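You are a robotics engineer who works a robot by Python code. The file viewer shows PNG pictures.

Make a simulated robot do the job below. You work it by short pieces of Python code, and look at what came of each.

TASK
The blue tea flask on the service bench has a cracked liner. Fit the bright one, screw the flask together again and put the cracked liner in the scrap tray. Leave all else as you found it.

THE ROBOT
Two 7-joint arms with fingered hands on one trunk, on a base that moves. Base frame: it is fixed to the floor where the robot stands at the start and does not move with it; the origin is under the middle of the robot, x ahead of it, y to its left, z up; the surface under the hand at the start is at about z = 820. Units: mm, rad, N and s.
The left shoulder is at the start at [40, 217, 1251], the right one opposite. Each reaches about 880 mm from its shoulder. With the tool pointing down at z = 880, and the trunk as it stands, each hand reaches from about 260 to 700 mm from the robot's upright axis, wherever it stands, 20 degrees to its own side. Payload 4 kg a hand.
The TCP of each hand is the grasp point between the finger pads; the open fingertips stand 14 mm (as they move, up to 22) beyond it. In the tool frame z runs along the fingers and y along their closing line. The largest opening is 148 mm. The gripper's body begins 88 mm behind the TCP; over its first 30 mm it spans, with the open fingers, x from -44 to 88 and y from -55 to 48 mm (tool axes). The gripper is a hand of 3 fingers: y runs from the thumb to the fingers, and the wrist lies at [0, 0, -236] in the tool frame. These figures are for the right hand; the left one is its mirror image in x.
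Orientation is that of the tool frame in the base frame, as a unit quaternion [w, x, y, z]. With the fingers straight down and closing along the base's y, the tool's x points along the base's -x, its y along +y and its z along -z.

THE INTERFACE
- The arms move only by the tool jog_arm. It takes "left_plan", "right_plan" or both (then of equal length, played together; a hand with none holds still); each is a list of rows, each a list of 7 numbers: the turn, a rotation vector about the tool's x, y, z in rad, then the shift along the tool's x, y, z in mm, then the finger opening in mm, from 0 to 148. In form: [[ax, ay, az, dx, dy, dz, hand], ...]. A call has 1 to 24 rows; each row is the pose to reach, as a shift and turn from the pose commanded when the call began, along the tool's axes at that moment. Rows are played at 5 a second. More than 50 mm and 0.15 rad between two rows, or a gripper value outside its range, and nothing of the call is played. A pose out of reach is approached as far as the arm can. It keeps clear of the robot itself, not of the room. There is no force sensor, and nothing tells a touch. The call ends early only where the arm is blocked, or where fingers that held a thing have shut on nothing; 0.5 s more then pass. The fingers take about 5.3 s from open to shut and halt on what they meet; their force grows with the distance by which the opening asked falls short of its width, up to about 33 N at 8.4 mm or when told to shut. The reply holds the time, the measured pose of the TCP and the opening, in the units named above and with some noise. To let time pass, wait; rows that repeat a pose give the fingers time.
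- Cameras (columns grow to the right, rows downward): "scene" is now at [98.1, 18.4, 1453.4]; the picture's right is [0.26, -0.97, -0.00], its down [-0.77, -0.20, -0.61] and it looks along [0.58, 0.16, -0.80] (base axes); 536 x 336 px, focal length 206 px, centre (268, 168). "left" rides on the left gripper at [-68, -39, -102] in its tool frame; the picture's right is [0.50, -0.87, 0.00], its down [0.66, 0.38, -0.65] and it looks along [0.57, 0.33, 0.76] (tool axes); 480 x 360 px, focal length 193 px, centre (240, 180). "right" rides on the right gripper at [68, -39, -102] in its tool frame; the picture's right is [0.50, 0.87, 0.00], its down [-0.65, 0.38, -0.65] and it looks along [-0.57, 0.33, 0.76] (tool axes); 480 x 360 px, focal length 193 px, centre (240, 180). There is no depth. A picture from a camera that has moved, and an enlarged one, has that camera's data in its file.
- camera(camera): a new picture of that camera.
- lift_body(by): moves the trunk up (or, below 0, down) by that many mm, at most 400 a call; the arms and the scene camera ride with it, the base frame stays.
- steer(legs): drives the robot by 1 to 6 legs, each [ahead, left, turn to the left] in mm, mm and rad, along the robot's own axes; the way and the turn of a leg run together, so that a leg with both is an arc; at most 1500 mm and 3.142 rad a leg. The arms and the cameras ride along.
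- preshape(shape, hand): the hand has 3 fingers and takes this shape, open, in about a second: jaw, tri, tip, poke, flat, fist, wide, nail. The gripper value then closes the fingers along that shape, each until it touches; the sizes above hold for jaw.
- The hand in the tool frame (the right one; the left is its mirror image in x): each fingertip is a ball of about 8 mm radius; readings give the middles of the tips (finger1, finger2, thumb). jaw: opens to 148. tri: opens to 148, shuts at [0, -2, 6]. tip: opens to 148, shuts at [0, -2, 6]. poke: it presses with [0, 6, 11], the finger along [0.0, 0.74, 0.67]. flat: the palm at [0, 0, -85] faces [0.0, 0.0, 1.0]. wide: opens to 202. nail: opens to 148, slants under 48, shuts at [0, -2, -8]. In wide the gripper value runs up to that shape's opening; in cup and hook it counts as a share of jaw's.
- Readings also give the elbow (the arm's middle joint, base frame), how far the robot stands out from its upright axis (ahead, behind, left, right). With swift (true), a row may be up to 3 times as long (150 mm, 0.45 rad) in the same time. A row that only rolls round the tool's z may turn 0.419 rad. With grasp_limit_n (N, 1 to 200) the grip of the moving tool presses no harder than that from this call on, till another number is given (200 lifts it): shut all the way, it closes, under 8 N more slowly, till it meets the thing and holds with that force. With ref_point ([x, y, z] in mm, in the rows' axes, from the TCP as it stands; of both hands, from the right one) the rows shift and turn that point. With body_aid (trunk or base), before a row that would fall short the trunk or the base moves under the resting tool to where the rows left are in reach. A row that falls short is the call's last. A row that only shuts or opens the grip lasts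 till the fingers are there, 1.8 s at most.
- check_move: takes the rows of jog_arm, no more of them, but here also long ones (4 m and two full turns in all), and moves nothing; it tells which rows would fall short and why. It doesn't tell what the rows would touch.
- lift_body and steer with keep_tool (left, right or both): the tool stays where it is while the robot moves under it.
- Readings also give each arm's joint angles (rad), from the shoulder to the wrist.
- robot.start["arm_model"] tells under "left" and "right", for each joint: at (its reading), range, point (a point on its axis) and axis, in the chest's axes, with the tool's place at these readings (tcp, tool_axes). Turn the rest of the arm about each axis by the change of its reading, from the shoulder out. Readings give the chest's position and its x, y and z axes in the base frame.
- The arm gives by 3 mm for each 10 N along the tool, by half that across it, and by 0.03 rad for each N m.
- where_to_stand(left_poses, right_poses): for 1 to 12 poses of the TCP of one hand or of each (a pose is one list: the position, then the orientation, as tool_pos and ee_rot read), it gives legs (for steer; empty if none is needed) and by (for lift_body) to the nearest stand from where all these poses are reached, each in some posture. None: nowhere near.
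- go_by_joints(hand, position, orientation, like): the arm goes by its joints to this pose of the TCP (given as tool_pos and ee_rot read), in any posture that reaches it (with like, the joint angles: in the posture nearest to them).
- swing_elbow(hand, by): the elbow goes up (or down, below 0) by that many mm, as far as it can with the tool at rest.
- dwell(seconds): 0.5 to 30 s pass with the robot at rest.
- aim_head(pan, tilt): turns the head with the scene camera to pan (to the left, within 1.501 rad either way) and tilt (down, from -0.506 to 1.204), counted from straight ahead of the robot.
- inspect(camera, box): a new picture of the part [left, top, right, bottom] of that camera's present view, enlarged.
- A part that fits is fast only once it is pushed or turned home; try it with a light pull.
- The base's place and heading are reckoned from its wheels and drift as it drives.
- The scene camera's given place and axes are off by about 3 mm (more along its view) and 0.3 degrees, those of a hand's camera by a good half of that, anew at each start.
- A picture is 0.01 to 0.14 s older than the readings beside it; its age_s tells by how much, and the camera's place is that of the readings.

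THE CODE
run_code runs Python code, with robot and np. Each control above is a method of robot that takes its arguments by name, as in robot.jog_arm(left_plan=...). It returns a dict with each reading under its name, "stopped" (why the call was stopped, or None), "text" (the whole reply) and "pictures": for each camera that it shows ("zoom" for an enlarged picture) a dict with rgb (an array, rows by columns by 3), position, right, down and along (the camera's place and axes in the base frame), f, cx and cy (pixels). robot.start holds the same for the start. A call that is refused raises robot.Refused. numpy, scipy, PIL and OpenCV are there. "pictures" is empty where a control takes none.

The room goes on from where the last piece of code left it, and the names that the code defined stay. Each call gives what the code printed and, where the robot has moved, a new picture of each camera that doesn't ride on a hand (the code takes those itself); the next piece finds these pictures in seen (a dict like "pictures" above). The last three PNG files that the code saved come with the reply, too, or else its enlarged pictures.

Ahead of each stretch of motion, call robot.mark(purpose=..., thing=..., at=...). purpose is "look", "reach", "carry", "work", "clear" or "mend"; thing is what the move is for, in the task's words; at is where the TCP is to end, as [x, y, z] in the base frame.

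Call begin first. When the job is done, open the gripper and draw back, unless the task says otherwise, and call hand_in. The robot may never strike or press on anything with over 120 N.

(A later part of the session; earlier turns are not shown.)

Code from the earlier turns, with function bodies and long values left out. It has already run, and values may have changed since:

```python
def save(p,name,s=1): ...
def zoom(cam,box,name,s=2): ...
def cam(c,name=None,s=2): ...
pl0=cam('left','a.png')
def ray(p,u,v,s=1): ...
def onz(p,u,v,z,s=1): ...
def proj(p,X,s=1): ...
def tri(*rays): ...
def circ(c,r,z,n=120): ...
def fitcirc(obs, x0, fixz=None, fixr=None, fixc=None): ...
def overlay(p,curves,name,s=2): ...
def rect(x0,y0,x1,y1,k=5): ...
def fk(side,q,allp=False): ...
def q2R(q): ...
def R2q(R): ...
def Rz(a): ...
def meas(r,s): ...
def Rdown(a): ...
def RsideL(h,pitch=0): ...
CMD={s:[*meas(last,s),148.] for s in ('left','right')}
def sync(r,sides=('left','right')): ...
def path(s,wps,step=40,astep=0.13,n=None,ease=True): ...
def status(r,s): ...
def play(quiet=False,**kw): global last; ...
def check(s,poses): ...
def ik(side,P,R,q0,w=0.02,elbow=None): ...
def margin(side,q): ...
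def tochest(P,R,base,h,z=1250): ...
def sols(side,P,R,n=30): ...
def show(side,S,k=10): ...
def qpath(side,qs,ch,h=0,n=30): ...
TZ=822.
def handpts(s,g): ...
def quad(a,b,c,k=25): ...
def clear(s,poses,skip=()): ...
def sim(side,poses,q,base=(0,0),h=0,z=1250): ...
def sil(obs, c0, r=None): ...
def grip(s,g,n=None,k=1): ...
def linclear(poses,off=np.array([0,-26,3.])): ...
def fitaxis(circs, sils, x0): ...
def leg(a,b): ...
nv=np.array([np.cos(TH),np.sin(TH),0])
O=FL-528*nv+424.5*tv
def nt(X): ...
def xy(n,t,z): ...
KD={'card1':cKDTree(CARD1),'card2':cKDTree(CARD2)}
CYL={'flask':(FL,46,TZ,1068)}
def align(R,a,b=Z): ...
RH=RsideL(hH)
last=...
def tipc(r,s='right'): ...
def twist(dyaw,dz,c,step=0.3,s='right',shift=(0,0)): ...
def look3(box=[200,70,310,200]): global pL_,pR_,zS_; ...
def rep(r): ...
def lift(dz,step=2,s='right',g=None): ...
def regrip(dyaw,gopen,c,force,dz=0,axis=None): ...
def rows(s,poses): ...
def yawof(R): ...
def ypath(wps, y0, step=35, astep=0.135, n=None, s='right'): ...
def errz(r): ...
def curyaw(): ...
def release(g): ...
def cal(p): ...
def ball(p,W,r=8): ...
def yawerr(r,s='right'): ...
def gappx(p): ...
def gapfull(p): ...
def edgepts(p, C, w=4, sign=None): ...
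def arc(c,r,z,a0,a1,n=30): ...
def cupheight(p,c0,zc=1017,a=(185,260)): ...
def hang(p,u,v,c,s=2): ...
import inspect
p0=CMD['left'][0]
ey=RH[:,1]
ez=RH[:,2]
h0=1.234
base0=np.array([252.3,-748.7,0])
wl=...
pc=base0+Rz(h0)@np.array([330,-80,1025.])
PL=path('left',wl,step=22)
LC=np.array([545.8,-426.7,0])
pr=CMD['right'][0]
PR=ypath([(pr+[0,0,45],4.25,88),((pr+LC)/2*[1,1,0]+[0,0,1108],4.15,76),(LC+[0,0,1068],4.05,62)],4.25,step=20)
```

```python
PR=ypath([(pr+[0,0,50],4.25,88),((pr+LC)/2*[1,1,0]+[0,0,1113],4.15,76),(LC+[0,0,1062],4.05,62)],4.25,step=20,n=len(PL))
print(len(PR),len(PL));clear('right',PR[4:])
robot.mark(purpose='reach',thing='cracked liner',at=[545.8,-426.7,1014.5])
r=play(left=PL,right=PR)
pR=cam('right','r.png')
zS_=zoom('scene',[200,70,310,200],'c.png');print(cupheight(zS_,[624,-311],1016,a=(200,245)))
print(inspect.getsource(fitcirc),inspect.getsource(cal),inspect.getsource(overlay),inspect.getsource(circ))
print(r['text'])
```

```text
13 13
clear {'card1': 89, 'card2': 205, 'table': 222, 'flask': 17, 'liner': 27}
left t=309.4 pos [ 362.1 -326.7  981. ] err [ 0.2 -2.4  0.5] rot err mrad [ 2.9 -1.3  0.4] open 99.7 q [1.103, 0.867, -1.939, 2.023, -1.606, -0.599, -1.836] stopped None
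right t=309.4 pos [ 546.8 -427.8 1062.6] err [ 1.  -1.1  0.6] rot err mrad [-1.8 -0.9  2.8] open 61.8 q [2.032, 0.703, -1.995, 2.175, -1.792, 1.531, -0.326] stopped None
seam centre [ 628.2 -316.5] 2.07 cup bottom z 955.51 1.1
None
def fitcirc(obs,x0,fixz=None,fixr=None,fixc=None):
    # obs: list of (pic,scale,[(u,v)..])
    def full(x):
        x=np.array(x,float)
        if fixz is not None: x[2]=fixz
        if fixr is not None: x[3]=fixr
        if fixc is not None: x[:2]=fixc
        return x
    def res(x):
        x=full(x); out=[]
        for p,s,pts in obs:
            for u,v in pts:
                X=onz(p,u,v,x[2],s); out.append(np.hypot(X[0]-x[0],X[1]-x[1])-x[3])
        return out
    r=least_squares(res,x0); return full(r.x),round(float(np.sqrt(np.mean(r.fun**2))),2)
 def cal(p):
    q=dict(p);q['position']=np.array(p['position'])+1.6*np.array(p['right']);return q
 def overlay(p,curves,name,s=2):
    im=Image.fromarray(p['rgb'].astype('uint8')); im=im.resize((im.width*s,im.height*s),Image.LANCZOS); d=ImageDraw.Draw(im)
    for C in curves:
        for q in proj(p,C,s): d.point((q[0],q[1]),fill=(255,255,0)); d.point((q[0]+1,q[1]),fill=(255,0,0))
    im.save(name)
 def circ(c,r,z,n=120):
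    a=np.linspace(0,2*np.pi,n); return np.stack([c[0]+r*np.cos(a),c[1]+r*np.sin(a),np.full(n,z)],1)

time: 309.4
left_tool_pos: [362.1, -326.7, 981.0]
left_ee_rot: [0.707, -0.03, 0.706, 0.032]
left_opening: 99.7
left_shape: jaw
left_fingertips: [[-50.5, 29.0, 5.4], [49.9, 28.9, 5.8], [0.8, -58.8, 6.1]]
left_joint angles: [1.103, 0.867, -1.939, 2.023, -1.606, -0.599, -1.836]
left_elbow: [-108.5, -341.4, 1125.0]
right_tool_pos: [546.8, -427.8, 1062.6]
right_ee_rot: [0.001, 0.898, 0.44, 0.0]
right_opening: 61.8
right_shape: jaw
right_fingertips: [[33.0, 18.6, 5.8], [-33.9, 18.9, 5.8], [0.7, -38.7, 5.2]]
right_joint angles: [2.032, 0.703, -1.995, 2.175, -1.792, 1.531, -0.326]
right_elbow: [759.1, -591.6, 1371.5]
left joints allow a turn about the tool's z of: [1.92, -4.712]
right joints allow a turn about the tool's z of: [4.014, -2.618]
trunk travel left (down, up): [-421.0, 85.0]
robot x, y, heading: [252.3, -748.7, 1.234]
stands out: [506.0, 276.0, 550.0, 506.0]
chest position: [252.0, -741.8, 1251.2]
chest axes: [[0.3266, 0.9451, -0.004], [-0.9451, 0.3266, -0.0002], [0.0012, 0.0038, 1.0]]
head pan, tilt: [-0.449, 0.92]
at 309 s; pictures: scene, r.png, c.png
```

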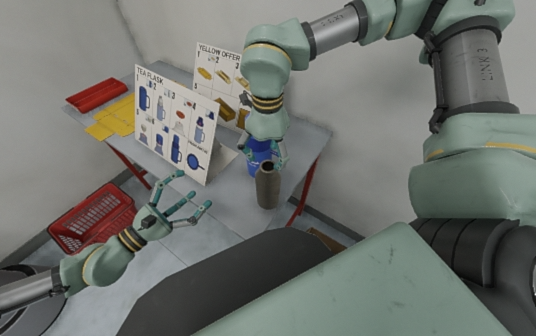

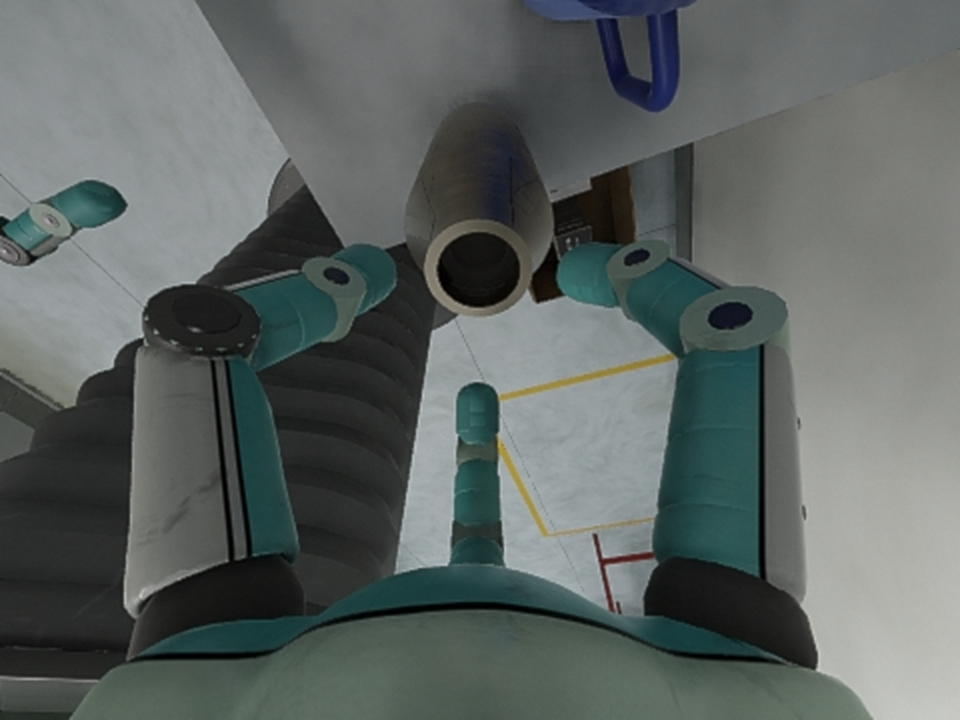

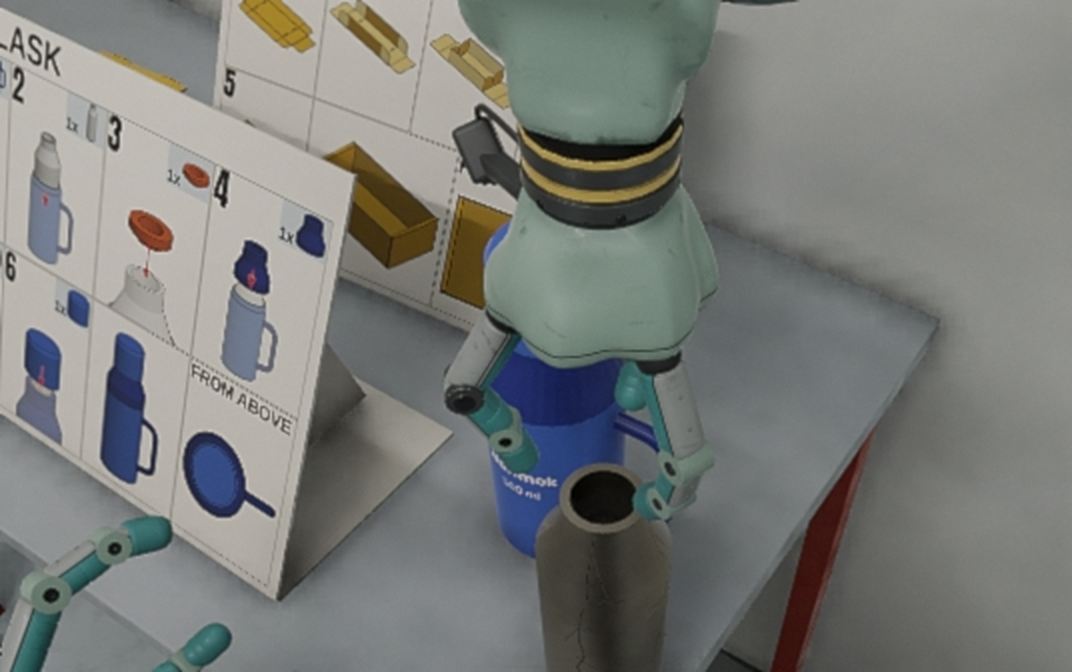

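```python
pts=[(424,268),(532,268),(478,219.5),(478,317),(440,233),(516,233),(440,302),(516,302)]
print(fitcirc([(cal(pR),2,pts)],[546,-427,1017,22.5],fixz=1017))
print(fitcirc([(cal(pR),2,pts)],[546,-427,1017,22.5],fixr=22.5))
overlay(cal(pR),[circ(LC,22.5,1017)],'o.png')
cam('left','l.png')
```

```text
(array([ 545.5, -428.4, 1017. ,   22.8]), 0.13)
(array([ 545.7, -427.3, 1019. ,   22.5]), 0.13)
at 309 s; pictures: o.png, l.png
```

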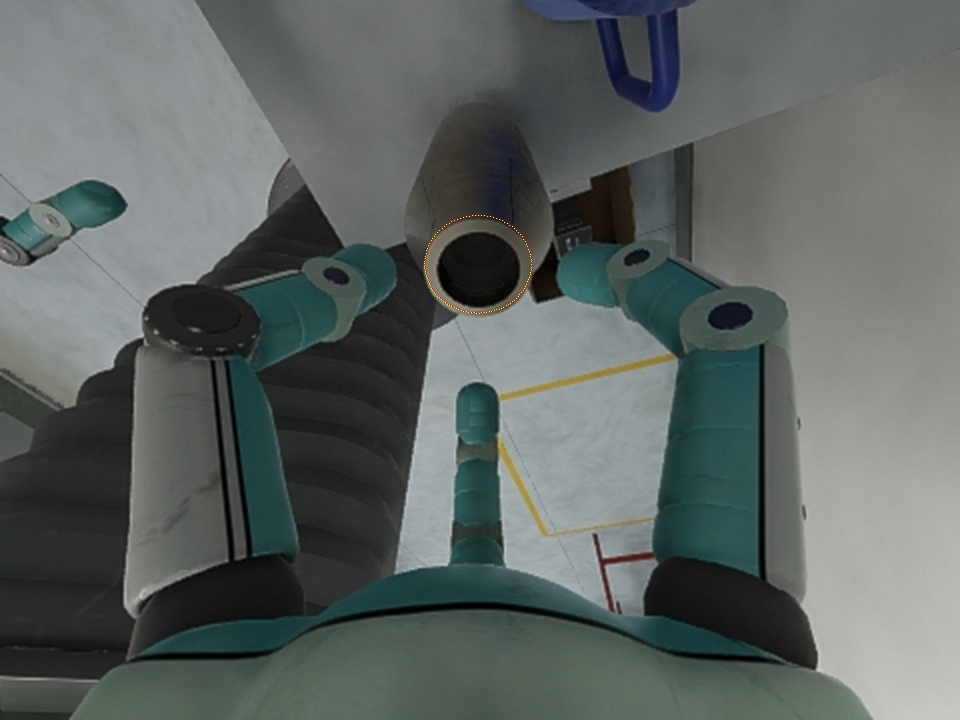

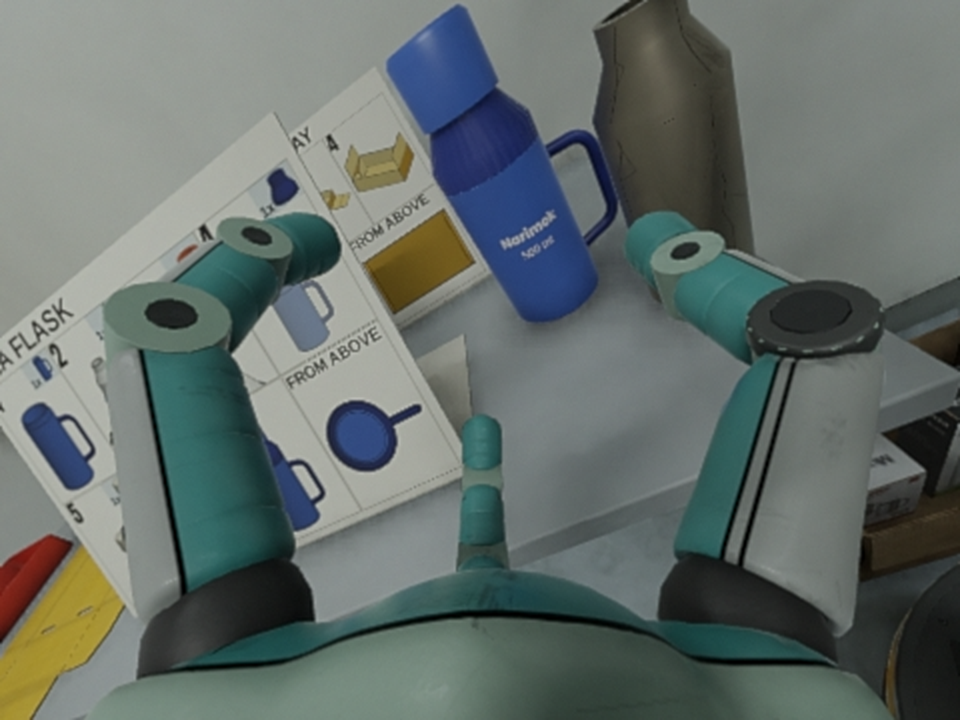

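```python
robot.mark(purpose='reach',thing='cracked liner',at=[545.6,-427.8,1014.5])
r=play(right=ypath([([545.0,-427.1,1014.3],4.05,57)],4.05,step=12))
r=grip('right',0,16)
pR=cam('right','r.png')
```

```text
right t=310.6 pos [ 546.  -428.9 1015.4] err [ 1.  -1.8  1.1] rot err mrad [-2.7  0.9  2.8] open 57.2 q [1.927, 0.695, -2.033, 2.19, -1.899, 1.461, -0.246] stopped None
right t=311.8 pos [ 545.3 -427.5 1014.1] err [ 0.3 -0.4 -0.2] rot err mrad [-2.7  0.9  2.8] open 42.0 q [1.925, 0.695, -2.033, 2.19, -1.901, 1.459, -0.246] stopped None
[[25.0, 14.9, 4.7], [-23.6, 13.8, 4.8], [0.0, -26.7, 4.5]]
at 312 s; pictures: scene, r.png
```

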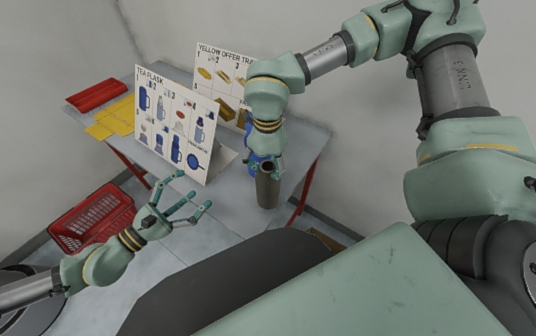

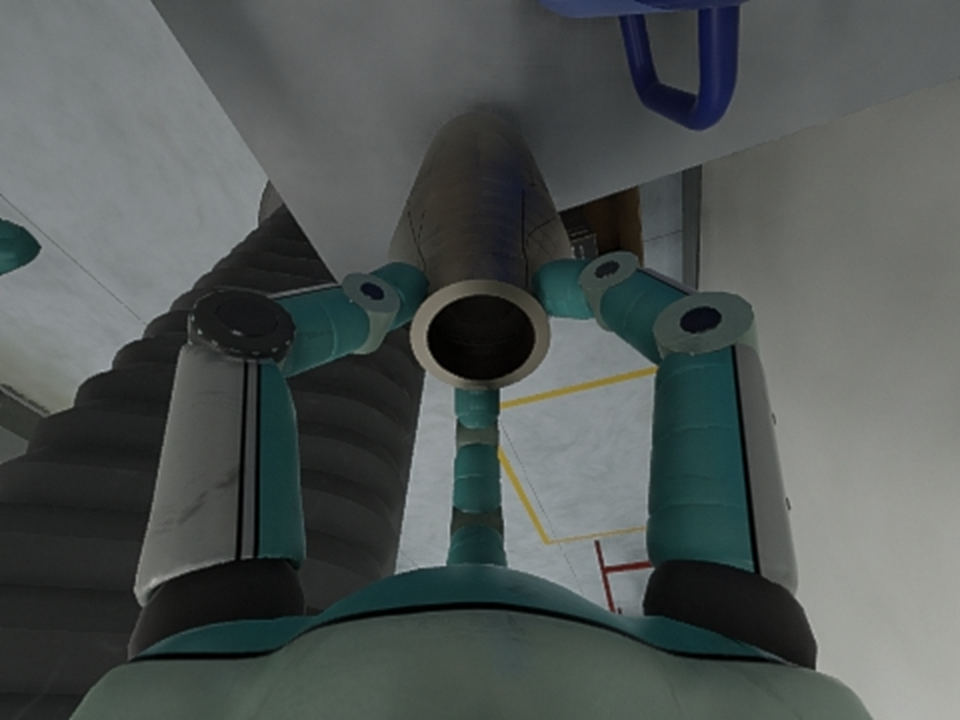

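```python
p=CMD['right'][0]
PR=ypath([(p+[0,0,78],4.05,0)],4.05,step=11)
c=check('right',PR)
if 'every row' in c['text']:
    robot.mark(purpose='carry',thing='cracked liner',at=[float(v) for v in xy(400,525,1018)])
    r=play(right=PR);print(r['text'])
pR=cam('right','r.png')
zL=zoom('left',[170,0,330,170],'l.png')
```

```text
8 rows: every row is in reach
right fingertips at the last pose, as now bent (base frame): [[573.0, -417.0, 1087.0], [542.0, -454.0, 1087.0], [524.0, -411.0, 1087.0]]
right t=313.9 pos [ 544.6 -426.3 1091.3] err [-0.4  0.8 -1. ] rot err mrad [-1.8 -0.9  2.8] open 41.6 q [2.082, 0.707, -1.957, 2.157, -1.744, 1.592, -0.379] stopped None
time: 313.9
left_tool_pos: [362.2, -326.6, 981.0]
left_ee_rot: [0.707, -0.029, 0.706, 0.031]
left_opening: 99.7
left_shape: jaw
left_fingertips: [[-50.5, 29.0, 5.4], [49.9, 28.9, 5.8], [0.8, -58.8, 6.1]]
left_joint angles: [1.103, 0.867, -1.939, 2.023, -1.606, -0.599, -1.838]
left_elbow: [-108.5, -341.4, 1125.0]
right_tool_pos: [544.6, -426.3, 1091.3]
right_ee_rot: [0.001, 0.898, 0.44, 0.0]
right_opening: 41.6
right_shape: jaw
right_fingertips: [[25.0, 14.9, 4.7], [-23.3, 13.3, 4.6], [0.0, -26.7, 4.5]]
right_joint angles: [2.082, 0.707, -1.957, 2.157, -1.744, 1.592, -0.379]
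right_elbow: [758.4, -601.8, 1386.7]
right joints allow a turn about the tool's z of: [3.491, -2.618]
trunk travel left (down, up): [-421.0, 85.0]
robot x, y, heading: [252.3, -748.7, 1.234]
stands out: [506.0, 276.0, 550.0, 506.0]
chest position: [252.0, -741.7, 1251.2]
chest axes: [[0.3267, 0.9451, -0.0041], [-0.9451, 0.3267, -0.0002], [0.0011, 0.0039, 1.0]]
head pan, tilt: [-0.449, 0.92]
at 314 s; pictures: scene, r.png, l.png
```

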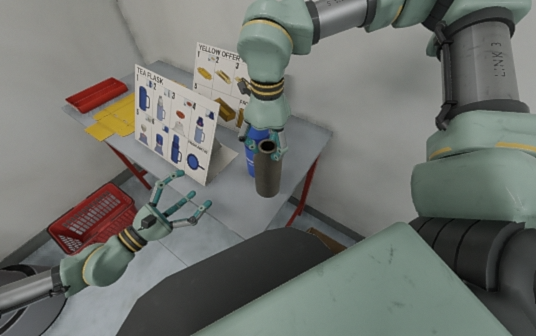

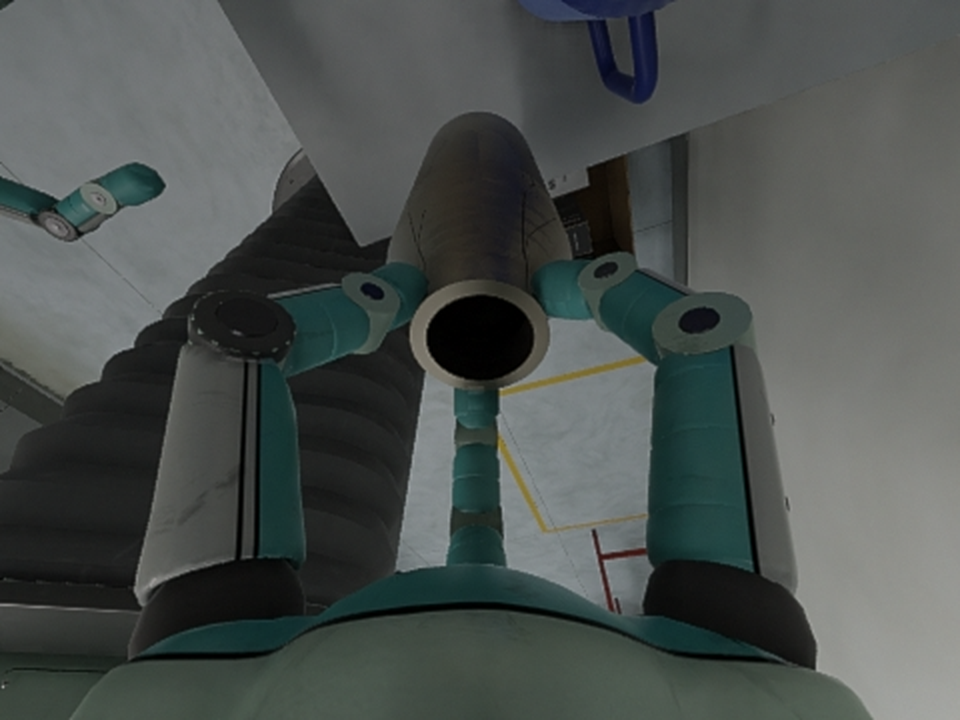

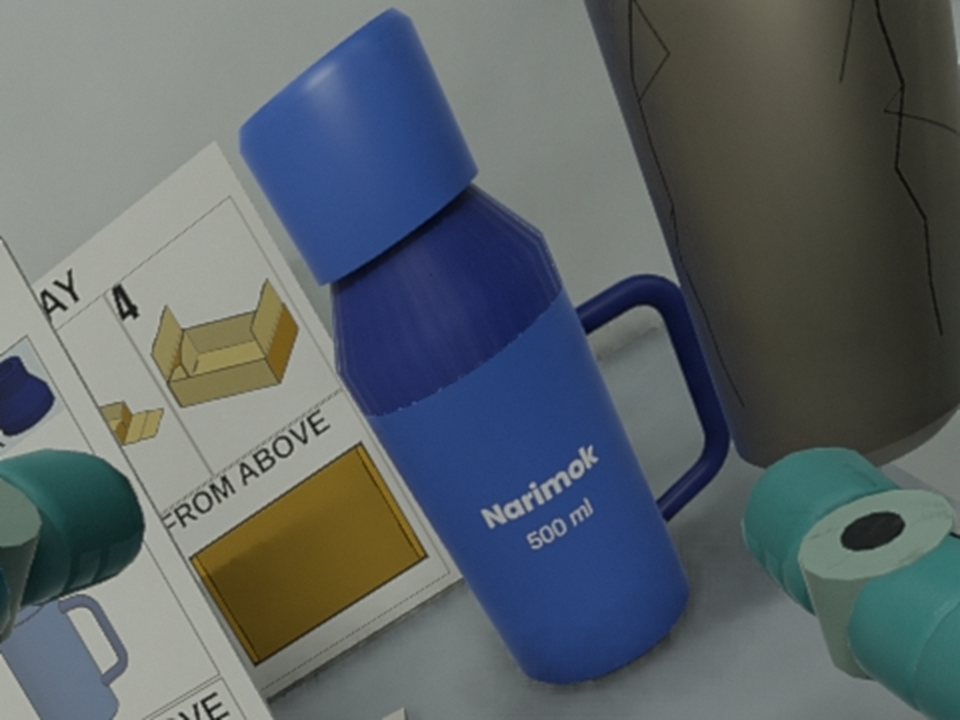

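```python
THr=np.arctan2(nv[1],nv[0]);print(np.degrees(THr),O)
def bp(n,t,h): X=xy(n,t,0);return np.array([X[0],X[1],np.radians(h)+THr])
b0=np.array([252.3,-748.7,1.234]);b1=bp(0,-660,85);b2=bp(-10,0,85)
def rel(X,b): return Rz(-b[2])@(np.array(X)-[b[0],b[1],0])
def wor(X,b): return Rz(b[2])@X+[b[0],b[1],0]
def along(a,L,f):
    th=L[2]*f;k=1 if abs(th)<1e-9 else np.sin(th/2)/(th/2)
    d=Rz(a[2]+th/2)@np.array([L[0]*f*k,L[1]*f*k,0]);return np.array([a[0]+d[0],a[1]+d[1],a[2]+th])
legs=[leg(b0,b1),leg(b1,b2)];print(legs)
pts={'liner':rel(CMD['right'][0],b0),'lh':rel(CMD['left'][0],b0),'le':rel(r['left_elbow'],b0),'re':rel(r['right_elbow'],b0)}
LE=[]
for a,L in ((b0,legs[0]),(b1,legs[1])):
    for f in np.linspace(0,1,6):
        b=along(a,L,f);X=wor(pts['liner'],b)
        ax=np.array([X-[0,0,d] for d in range(-100,195,10)])
        LE.append(wor(pts['le'],b))
        print(nt([b[0],b[1],0])[:2],{k:nt(wor(v,b))[:2].round() for k,v in pts.items()},'card',round(KD['card1'].query(ax)[0].min()-37),'flask',round(np.linalg.norm(X[:2]-[621.5,-306.5])-83))
LE=np.array(LE)
pics={k:v for k,v in globals().items() if isinstance(v,dict) and 'rgb' in v}
for k,v in pics.items():
    d=LE-np.array(v['position']);z=d@np.array(v['along']);u=d@np.array(v['right'])/z*v['f']+v['cx'];w=d@np.array(v['down'])/z*v['f']+v['cy']
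    ok=(z>0)&(u>0)&(u<v['rgb'].shape[1])&(w>0)&(w<v['rgb'].shape[0])
    if ok.sum()>0: print(k,ok.astype(int))
pS=cam('scene','s.png')
```

```text
11.500000000000002 [20.7  1.7  0. ]
[[92.64653593925057, 111.92117678513812, 0.45024272817452804], [656.6169433130754, 67.48473719437189, 0.0]]
[  77.4 -781.5] {'liner': array([ 428., -525.]), 'lh': array([ 269., -388.]), 'le': array([-195., -310.]), 're': array([ 603., -738.])} card 180 flask 60
[  66.4 -754.6] {'liner': array([ 393., -467.]), 'lh': array([ 222., -345.]), 'le': array([-247., -310.]), 're': array([ 586., -665.])} card 123 flask 59
[  53.1 -728.8] {'liner': array([ 352., -413.]), 'lh': array([ 171., -307.]), 'le': array([-299., -314.]), 're': array([ 562., -592.])} card 76 flask 92
[  37.5 -704.3] {'liner': array([ 307., -363.]), 'lh': array([ 117., -273.]), 'le': array([-351., -323.]), 're': array([ 532., -523.])} card 59 flask 145
[  19.7 -681.3] {'liner': array([ 258., -317.]), 'lh': array([  61., -245.]), 'le': array([-401., -336.]), 're': array([ 496., -456.])} card 85 flask 206
[  -0. -660.] {'liner': array([ 204., -276.]), 'lh': array([   1., -222.]), 'le': array([-450., -354.]), 're': array([ 454., -393.])} card 131 flask 271
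[  -0. -660.] {'liner': array([ 204., -276.]), 'lh': array([   1., -222.]), 'le': array([-450., -354.]), 're': array([ 454., -393.])} card 131 flask 271
[  -2. -528.] {'liner': array([ 202., -144.]), 'lh': array([ -1., -90.]), 'le': array([-452., -222.]), 're': array([ 452., -261.])} card 132 flask 345
[  -4. -396.] {'liner': array([200., -12.]), 'lh': array([-3., 42.]), 'le': array([-454.,  -90.]), 're': array([ 450., -129.])} card 133 flask 441
[  -6. -264.] {'liner': array([198., 120.]), 'lh': array([ -5., 174.]), 'le': array([-456.,   42.]), 're': array([448.,   3.])} card 135 flask 551
[  -8. -132.] {'liner': array([196., 252.]), 'lh': array([ -7., 306.]), 'le': array([-458.,  174.]), 're': array([446., 135.])} card 186 flask 668
[-10.  -0.] {'liner': array([194., 384.]), 'lh': array([ -9., 438.]), 'le': array([-460.,  306.]), 're': array([444., 267.])} card 287 flask 789
pl0 [0 0 0 0 0 0 0 0 1 1 1 1]
at 314 s; pictures: s.png
```

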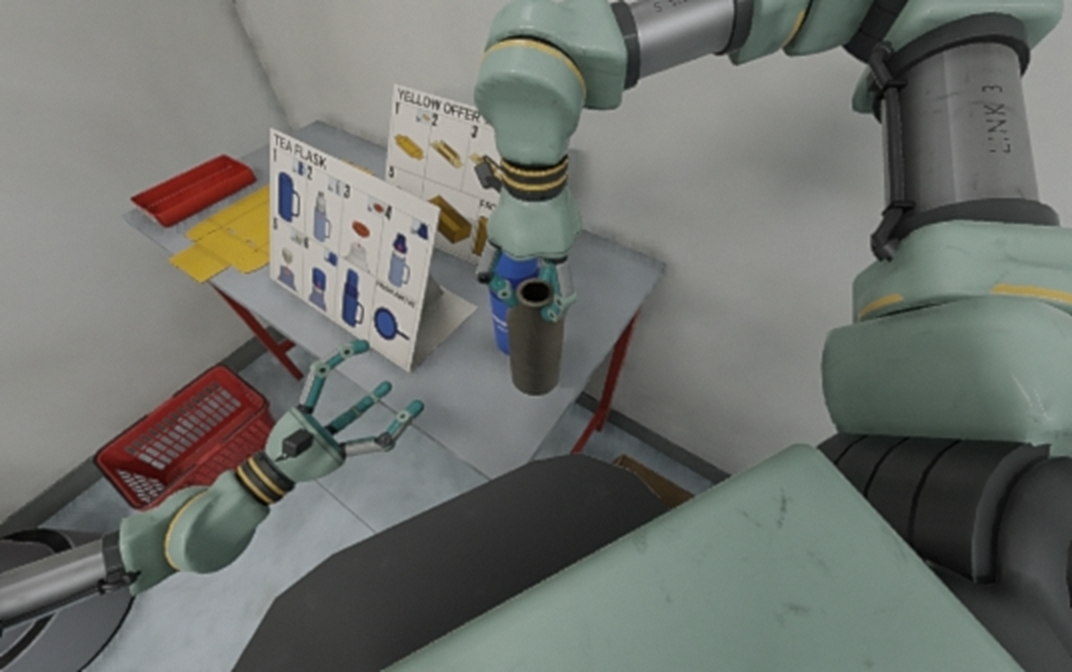

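```python
for nm,(u,v),z in [('bin floor',(133,600),0),('bin floor2',(115,640),0),('bin floor3',(85,670),0),('basket bot',(277,425),0),('basket top r',(268,408),230),('basket top l',(135,508),230),('basket top far',(222,366),230),('wall base',(240,355),0)]:
    print(nm,nt(onz(pS,u,v,z,2)))
overlay(pS,[circ(b2,280,0),circ(b2,280,230),circ((b1+b2)/2,280,0)],'o.png')
LEd=np.array([wor(pts['le'],along(b1,legs[1],f)) for f in np.linspace(0.25,1,60)])
overlay(pl0,[LEd],'o2.png');print(nt(pl0['position']),pl0['along'])
```

```text
bin floor [-416.8  341.7   -0. ]
bin floor2 [-493.4  284.1    0. ]
bin floor3 [-571.2  281.8    0. ]
basket bot [169.2 473.8   0. ]
basket top r [187.2 362.3 230. ]
basket top l [-213.1  398.7  230. ]
basket top far [198.  640.8 230. ]
wall base [281.7 884.3   0. ]
[ 566.7  -41.9 1318.4] [-0.6  0.3 -0.8]
at 314 s; pictures: o.png, o2.png
```

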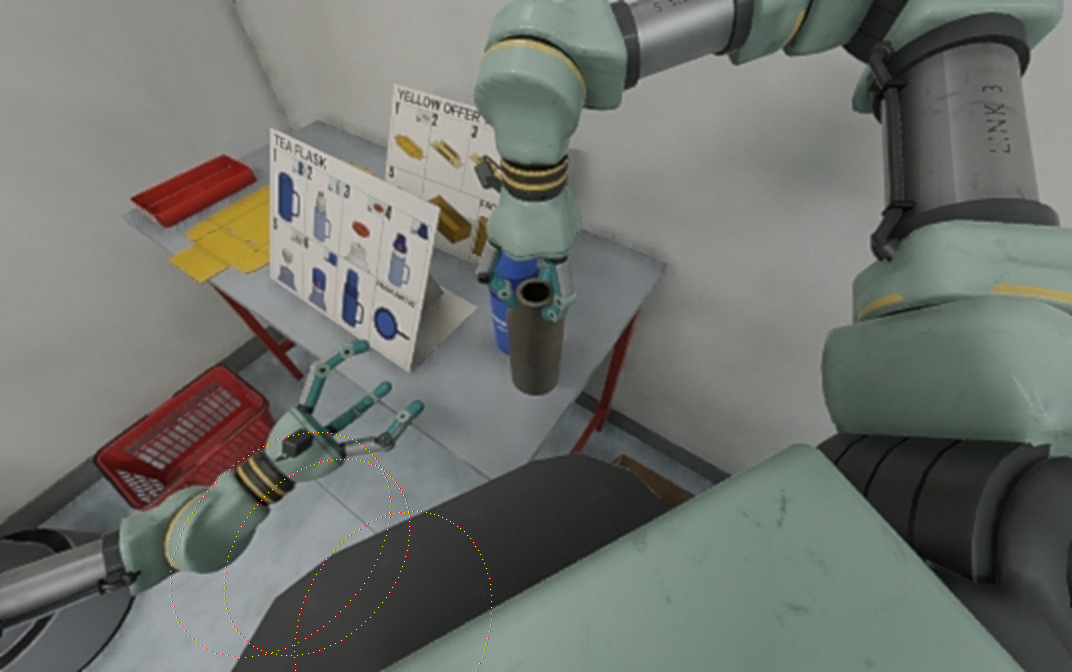

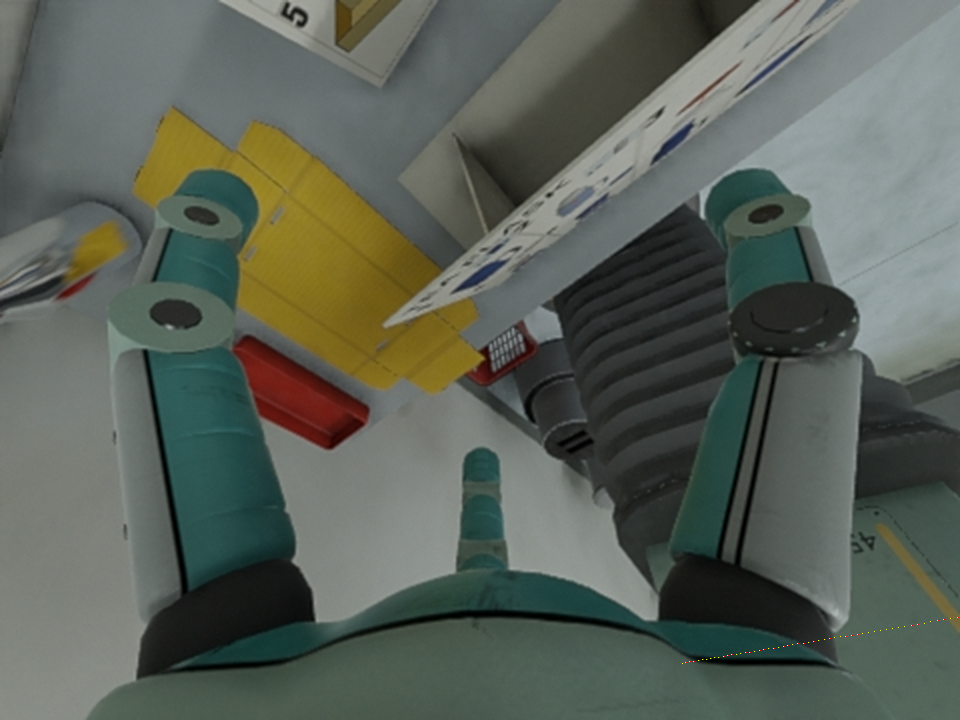

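```python
b2=bp(-5,-25,85);legs=[leg(b0,b1),leg(b1,b2)]
T1=wor(rel(xy(410,525,1090),b2),b0);T2=T1-[0,0,74];print(rel(T1,b0))
c=check('right',ypath([(T1,4.05,0),(T2,4.05,0)],4.05,step=25))
if 'every row' in c['text']:
    robot.mark(purpose='carry',thing='cracked liner',at=[float(v) for v in xy(405,525,1018)])
    r=robot.steer(legs=legs);last=r;sync(r);print(r['text'])
    pS=cam('scene','s.png');pR=cam('right','r.png');pL=cam('left','l.png')
```

```text
[ 584.1 -365.5 1090. ]
18 rows: every row is in reach
right fingertips at the last pose, as now bent (base frame): [[818.0, -308.0, 1011.0], [786.0, -345.0, 1011.0], [769.0, -302.0, 1011.0]]
time: 319.9
left_tool_pos: [-45.3, 398.8, 982.8]
left_ee_rot: [0.684, -0.18, 0.684, 0.18]
left_opening: 99.7
left_shape: jaw
left_fingertips: [[-50.5, 29.0, 5.4], [49.9, 28.9, 5.8], [0.8, -58.8, 6.1]]
left_joint angles: [1.101, 0.866, -1.939, 2.023, -1.606, -0.599, -1.84]
left_elbow: [-474.5, 185.1, 1124.3]
right_tool_pos: [162.4, 384.4, 1091.4]
right_ee_rot: [0.001, 0.784, 0.621, -0.001]
right_opening: 41.3
right_shape: jaw
right_fingertips: [[24.7, 13.6, 4.8], [-23.6, 13.5, 6.1], [0.0, -26.7, 4.5]]
right_joint angles: [2.08, 0.705, -1.957, 2.154, -1.742, 1.592, -0.379]
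right_elbow: [428.1, 311.5, 1385.5]
trunk travel left (down, up): [-421.0, 84.0]
robot x, y, heading: [26.3, -34.5, 1.668]
stands out: [507.0, 276.0, 550.0, 505.0]
chest position: [24.9, -26.0, 1251.6]
chest axes: [[-0.0958, 0.9954, -0.0048], [-0.9954, -0.0958, -0.0002], [-0.0007, 0.0047, 1.0]]
head pan, tilt: [-0.449, 0.92]
at 320 s; pictures: scene, s.png, r.png, l.png
```

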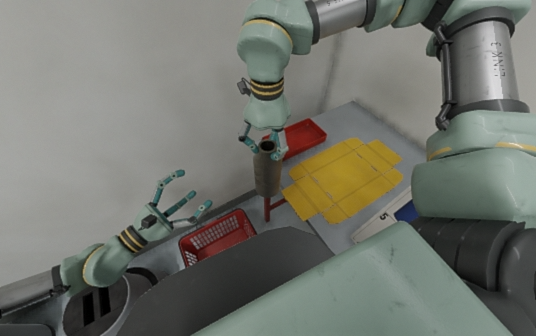

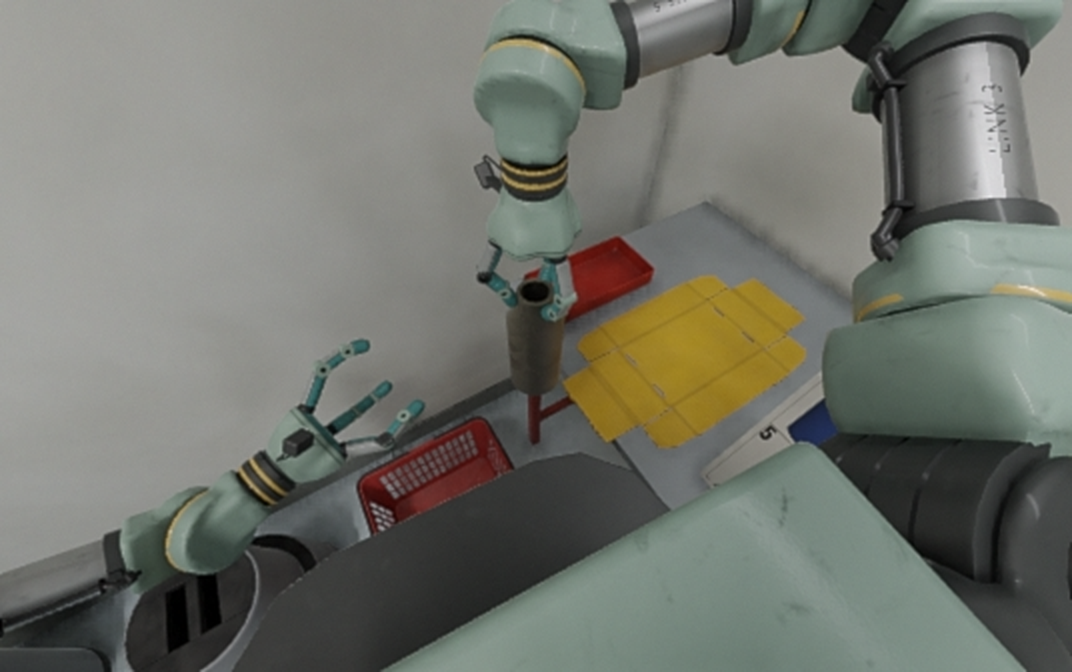

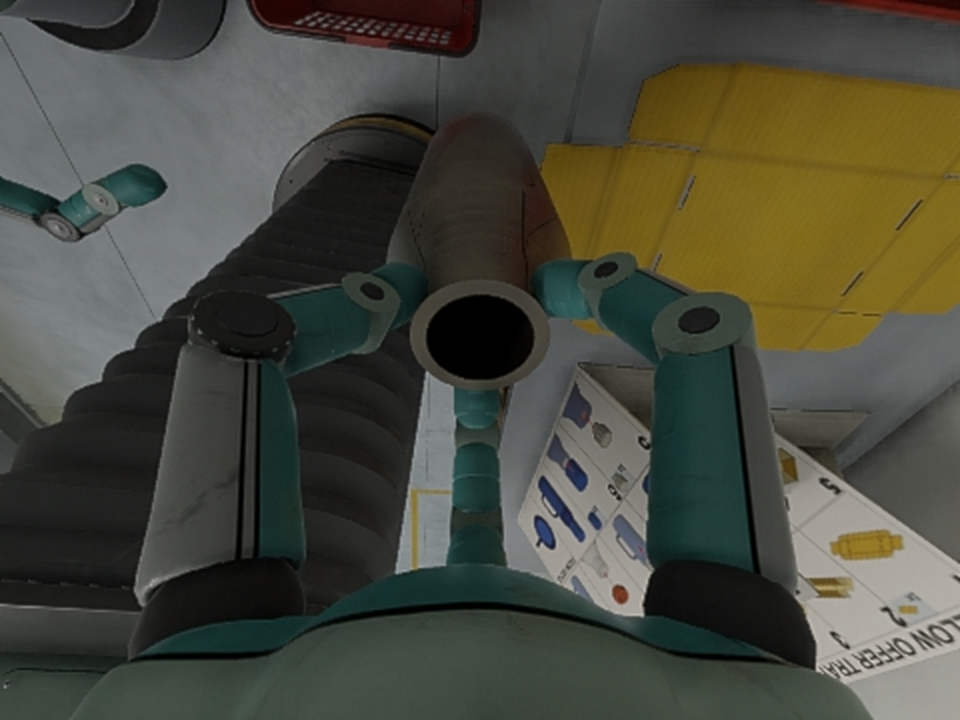

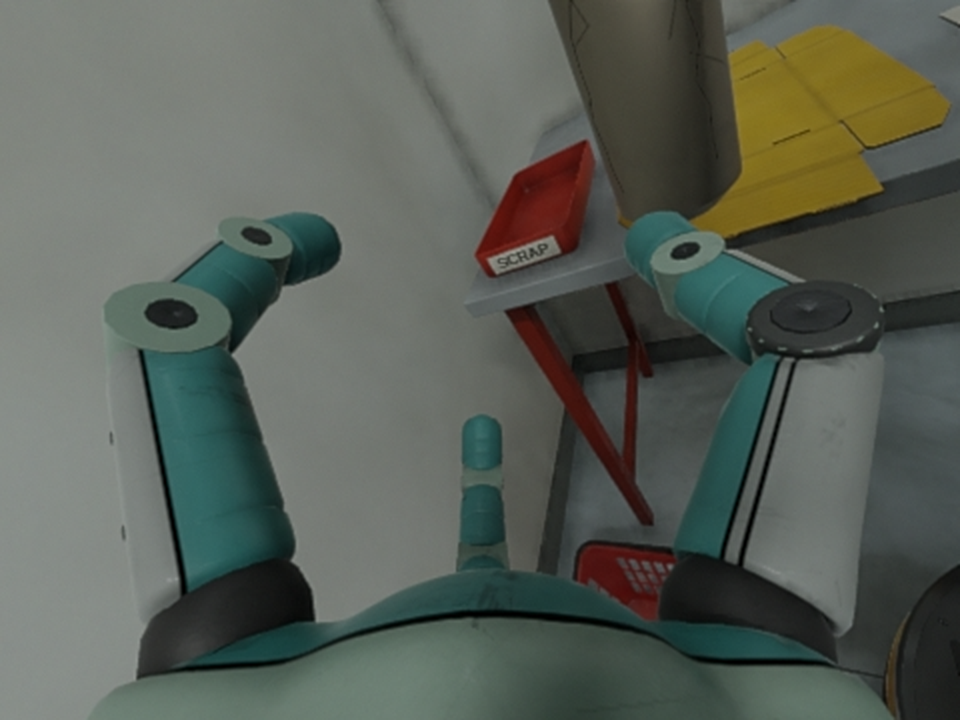

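```python
zL=zoom('left',[210,60,330,150],'l.png'); zS=zoom('scene',[250,110,340,170],'s.png')
```

```text
at 320 s; pictures: l.png, s.png
```

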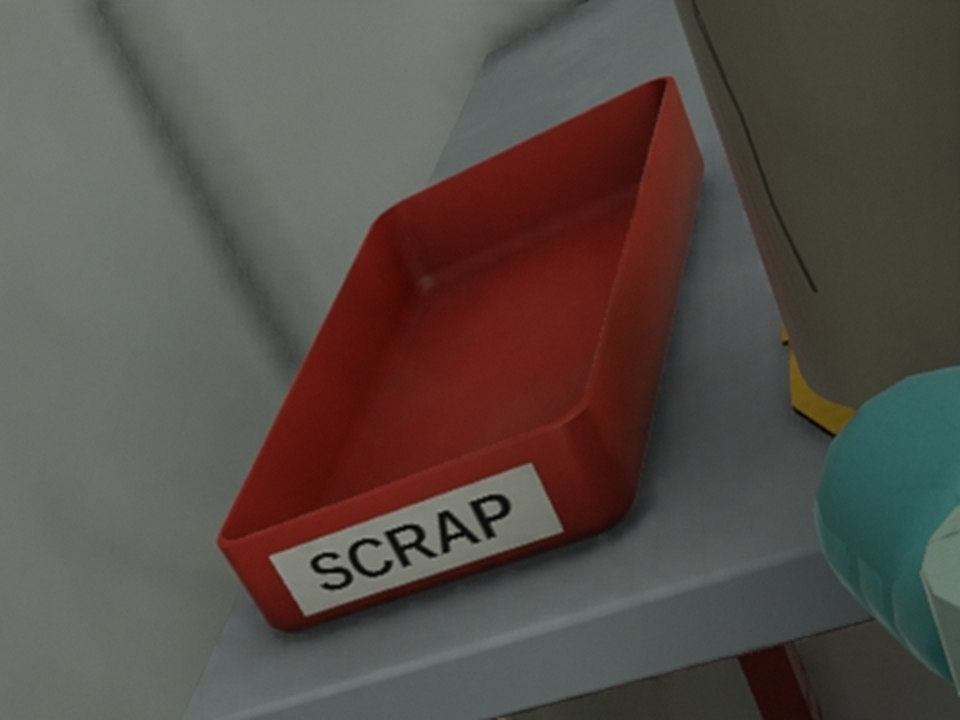

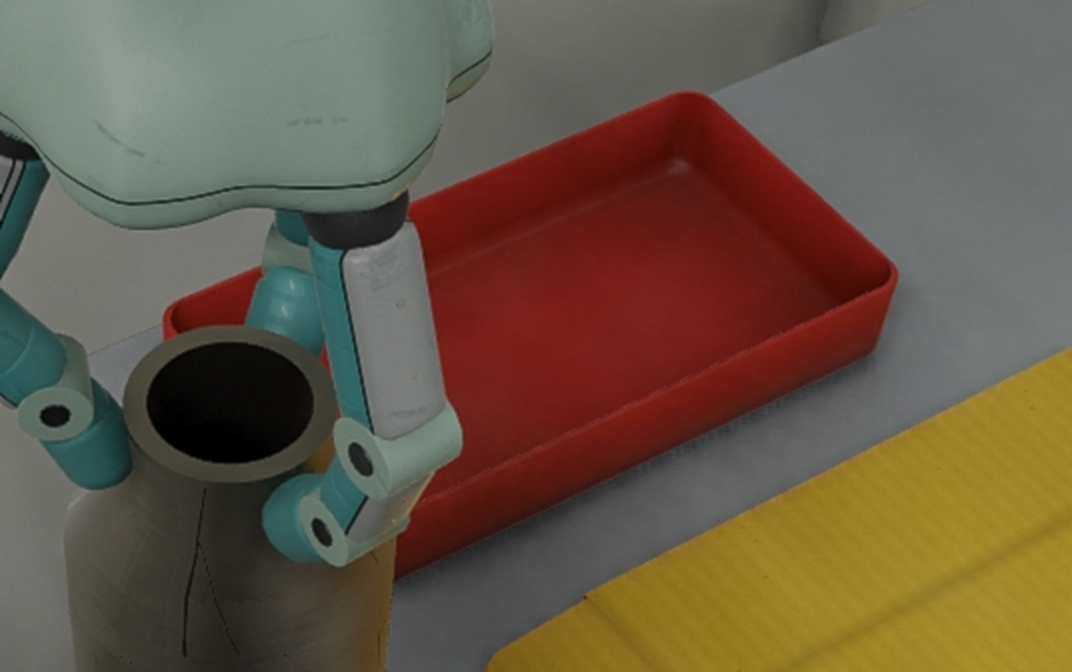

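```python
Cn={}
for nm,a,b in [('farL',(381,213),(695,93)),('farR',(668,77),(897,274)),('nearL',(220,541),(166,314)),('floor farL',(425,283),(677,167))]:
    X,e=tri(ray(zL,*a,2),ray(zS,*b,2));Cn[nm]=X;print(nm,X,nt(X),e)
zr=np.mean([Cn[k][2] for k in ('farL','farR','nearL')])
for nm,a in [('nearR',(575,418)),('nearL',(220,541)),('farL',(381,213)),('farR',(668,77))]:
    X=onz(zL,*a,zr,2);print(nm,X,nt(X))
for a in [(695,93),(897,274),(166,314),(425,500)]: print(nt(onz(zS,*a,zr,2)))
print(nt(onz(zS,868,360,823,2)),nt(onz(zS,397,580,823,2)),nt(onz(zL,620,522,823,2)),nt(onz(zL,280,632,823,2)))
print(yawof(CMD['right'][1]))
```

```text
farL [476.3 692.5 854.3] [584.2 586.1 854.3] [4.1, 4.1]
farR [499.3 571.4 854.7] [582.7 462.9 854.7] [2.2, 2.2]
nearL [236.7 645.4 855.3] [340.1 587.7 855.3] [3.1, 3.1]
floor farL [470.8 685.4 822.4] [577.4 580.2 822.4] [3.2, 3.2]
nearR [258.5 527.7 854.8] [337.9 468.  854.8]
nearL [239.8 651.8 854.8] [344.4 593.3 854.8]
farL [480.9 699.4 854.8] [590.  591.9 854.8]
farR [502.6 574.8 854.8] [586.5 465.5 854.8]
[582.3 580.3 854.8]
[581.5 460.2 854.8]
[340.1 584.2 854.8]
[369.7 460.9 854.8]
[569.5 452.  823. ] [357.8 457.1 823. ] [330.4 465.8 823. ] [331.3 584.2 823. ]
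-1.8017926003764557
at 320 s; pictures: none, as the robot has not moved
```

```python
y0=yawof(CMD['right'][1])+2*np.pi
TT=xy(428,525.5,0)
PR=ypath([(xy(385,510,1088),y0-0.2,0),(TT+[0,0,1066],y0-0.25,0)],y0,step=20)
for k in PR[-9:]: print(nt(k[0]))
c=check('right',PR+[(TT+[0,0,1012],PR[-1][1],0)])
if 'every row' in c['text']:
    robot.mark(purpose='carry',thing='cracked liner',at=[float(TT[0]),float(TT[1]),1017.])
    r=play(right=PR);print(r['right_fingertips'])
    pR=cam('right','r.png');zL=zoom('left',[190,20,350,150],'l.png');zS=zoom('scene',[250,80,360,170],'s.png')
```

```text
[ 306.4  455.8 1090.5]
[ 322.1  468.7 1090.2]
[ 337.9  480.6 1089.7]
[ 354.   491.6 1089.2]
[ 370.1  501.6 1088.6]
[ 386.3  510.7 1087.9]
[ 403.5  518.  1081.4]
[ 418.9  523.  1071.7]
[ 428.   525.5 1066. ]
16 rows: every row is in reach
right fingertips at the last pose, as now bent (base frame): [[359.0, 616.0, 1008.0], [335.0, 573.0, 1007.0], [311.0, 613.0, 1008.0]]
right t=324.3 pos [ 334.4  600.3 1068.2] err [-0.9 -1.7  2.2] rot err mrad [ 1.  -1.7  4.1] open 41.3 q [1.929, 0.695, -2.124, 1.141, -1.7, 1.682, -1.169] stopped None
[[24.7, 13.6, 4.8], [-22.7, 13.5, 5.8], [0.0, -26.7, 4.5]]
at 324 s; pictures: scene, r.png, l.png, s.png
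```

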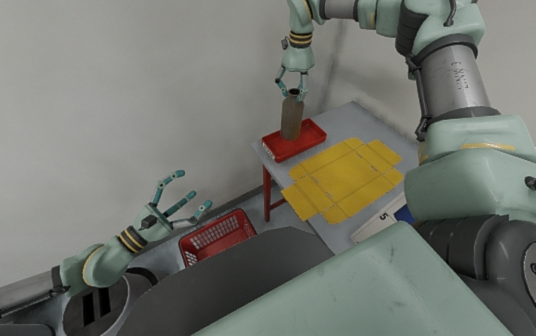

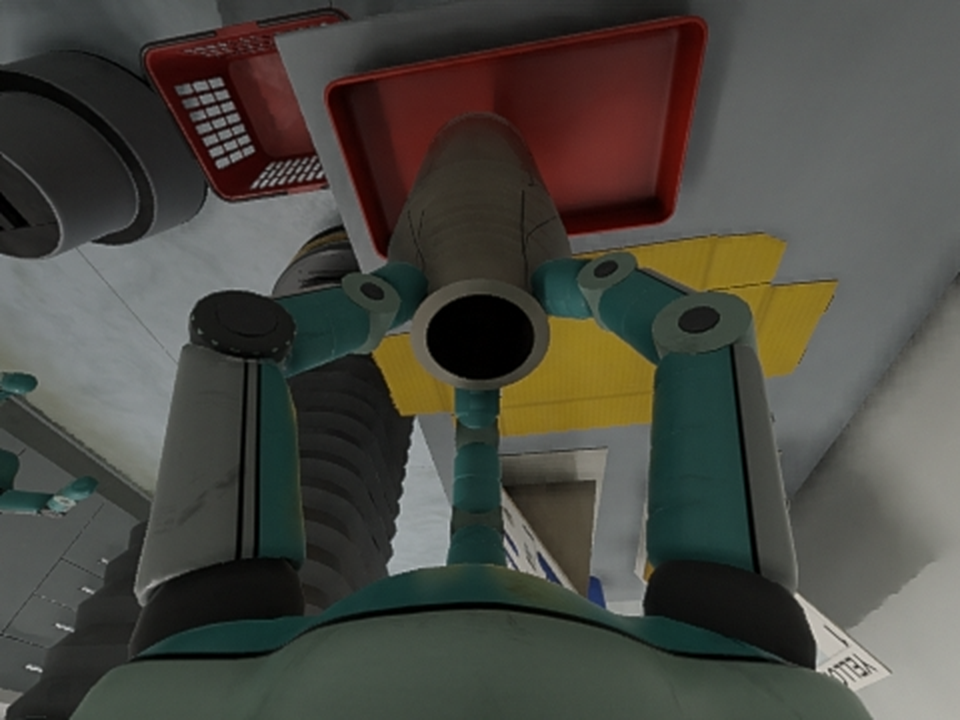

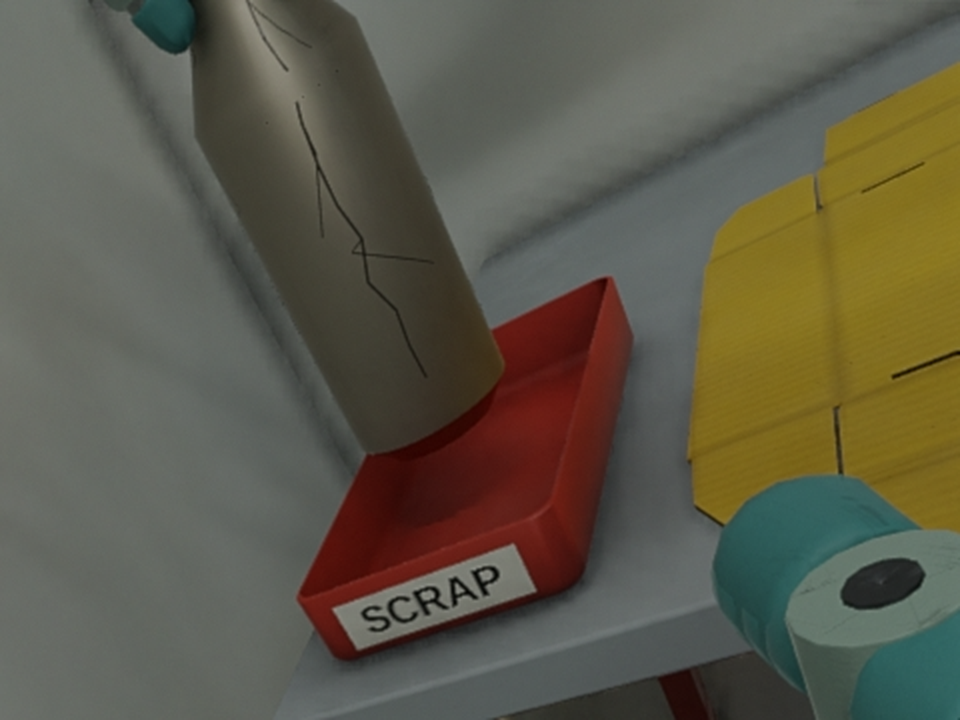

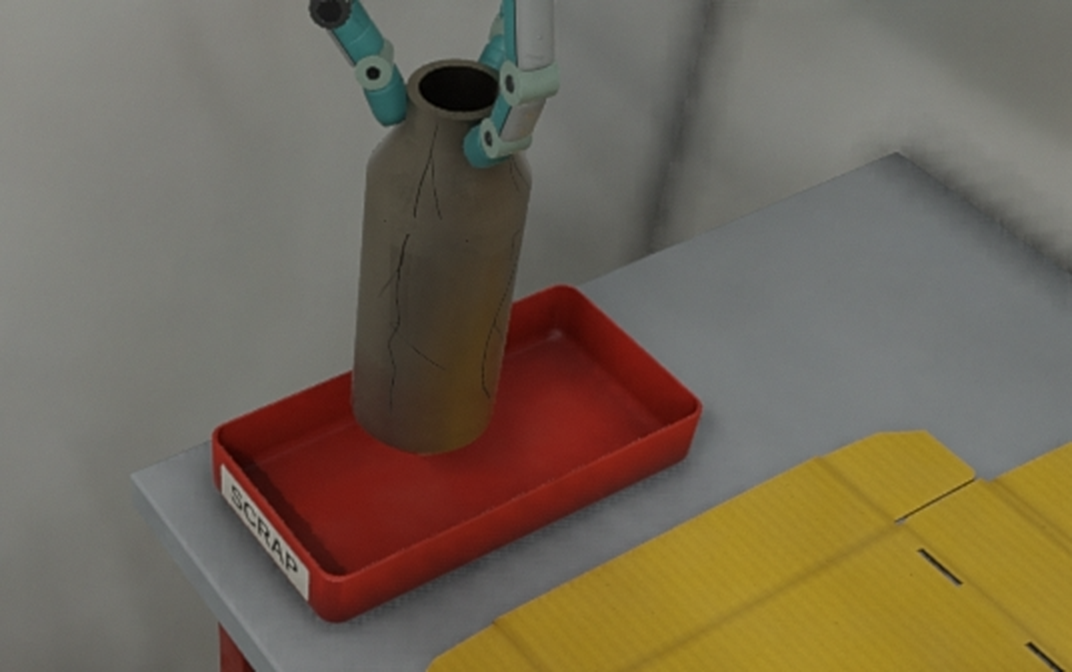

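```python
ts=[nt(onz(cal(pR),*a,855,2)) for a in [(329,83),(704,18),(668,221),(378,254)]];print(ts,nt(r['right_tool_pos']))
tm=np.mean([t[1] for t in ts]);print(tm)
if abs(tm-524)<8:
    p,R,g=CMD['right']
    zs=[1060,1051,1041,1032,1025,1021,1018,1016]
    r=play(right=[(np.array([p[0],p[1],z]),R,0) for z in zs]);print(r['right_fingertips'])
    pR=cam('right','r.png');zL=zoom('left',[190,20,350,150],'l.png');zS=zoom('scene',[250,80,360,170],'s.png')
```

```text
[array([335.2, 589.3, 855. ]), array([574.8, 584.9, 855. ]), array([573.1, 458.8, 855. ]), array([328.1, 467.5, 855. ])] [ 426.8  524.  1068.2]
525.1125520682543
right t=326.1 pos [ 334.3  601.2 1017.5] err [-1.  -0.8  1.5] rot err mrad [ 1.  -1.7  4.1] open 41.3 q [1.833, 0.707, -2.101, 1.154, -1.709, 1.583, -1.112] stopped None
[[24.7, 13.6, 4.8], [-22.7, 13.5, 5.8], [0.0, -26.7, 4.5]]
at 326 s; pictures: scene, r.png, l.png, s.png
```

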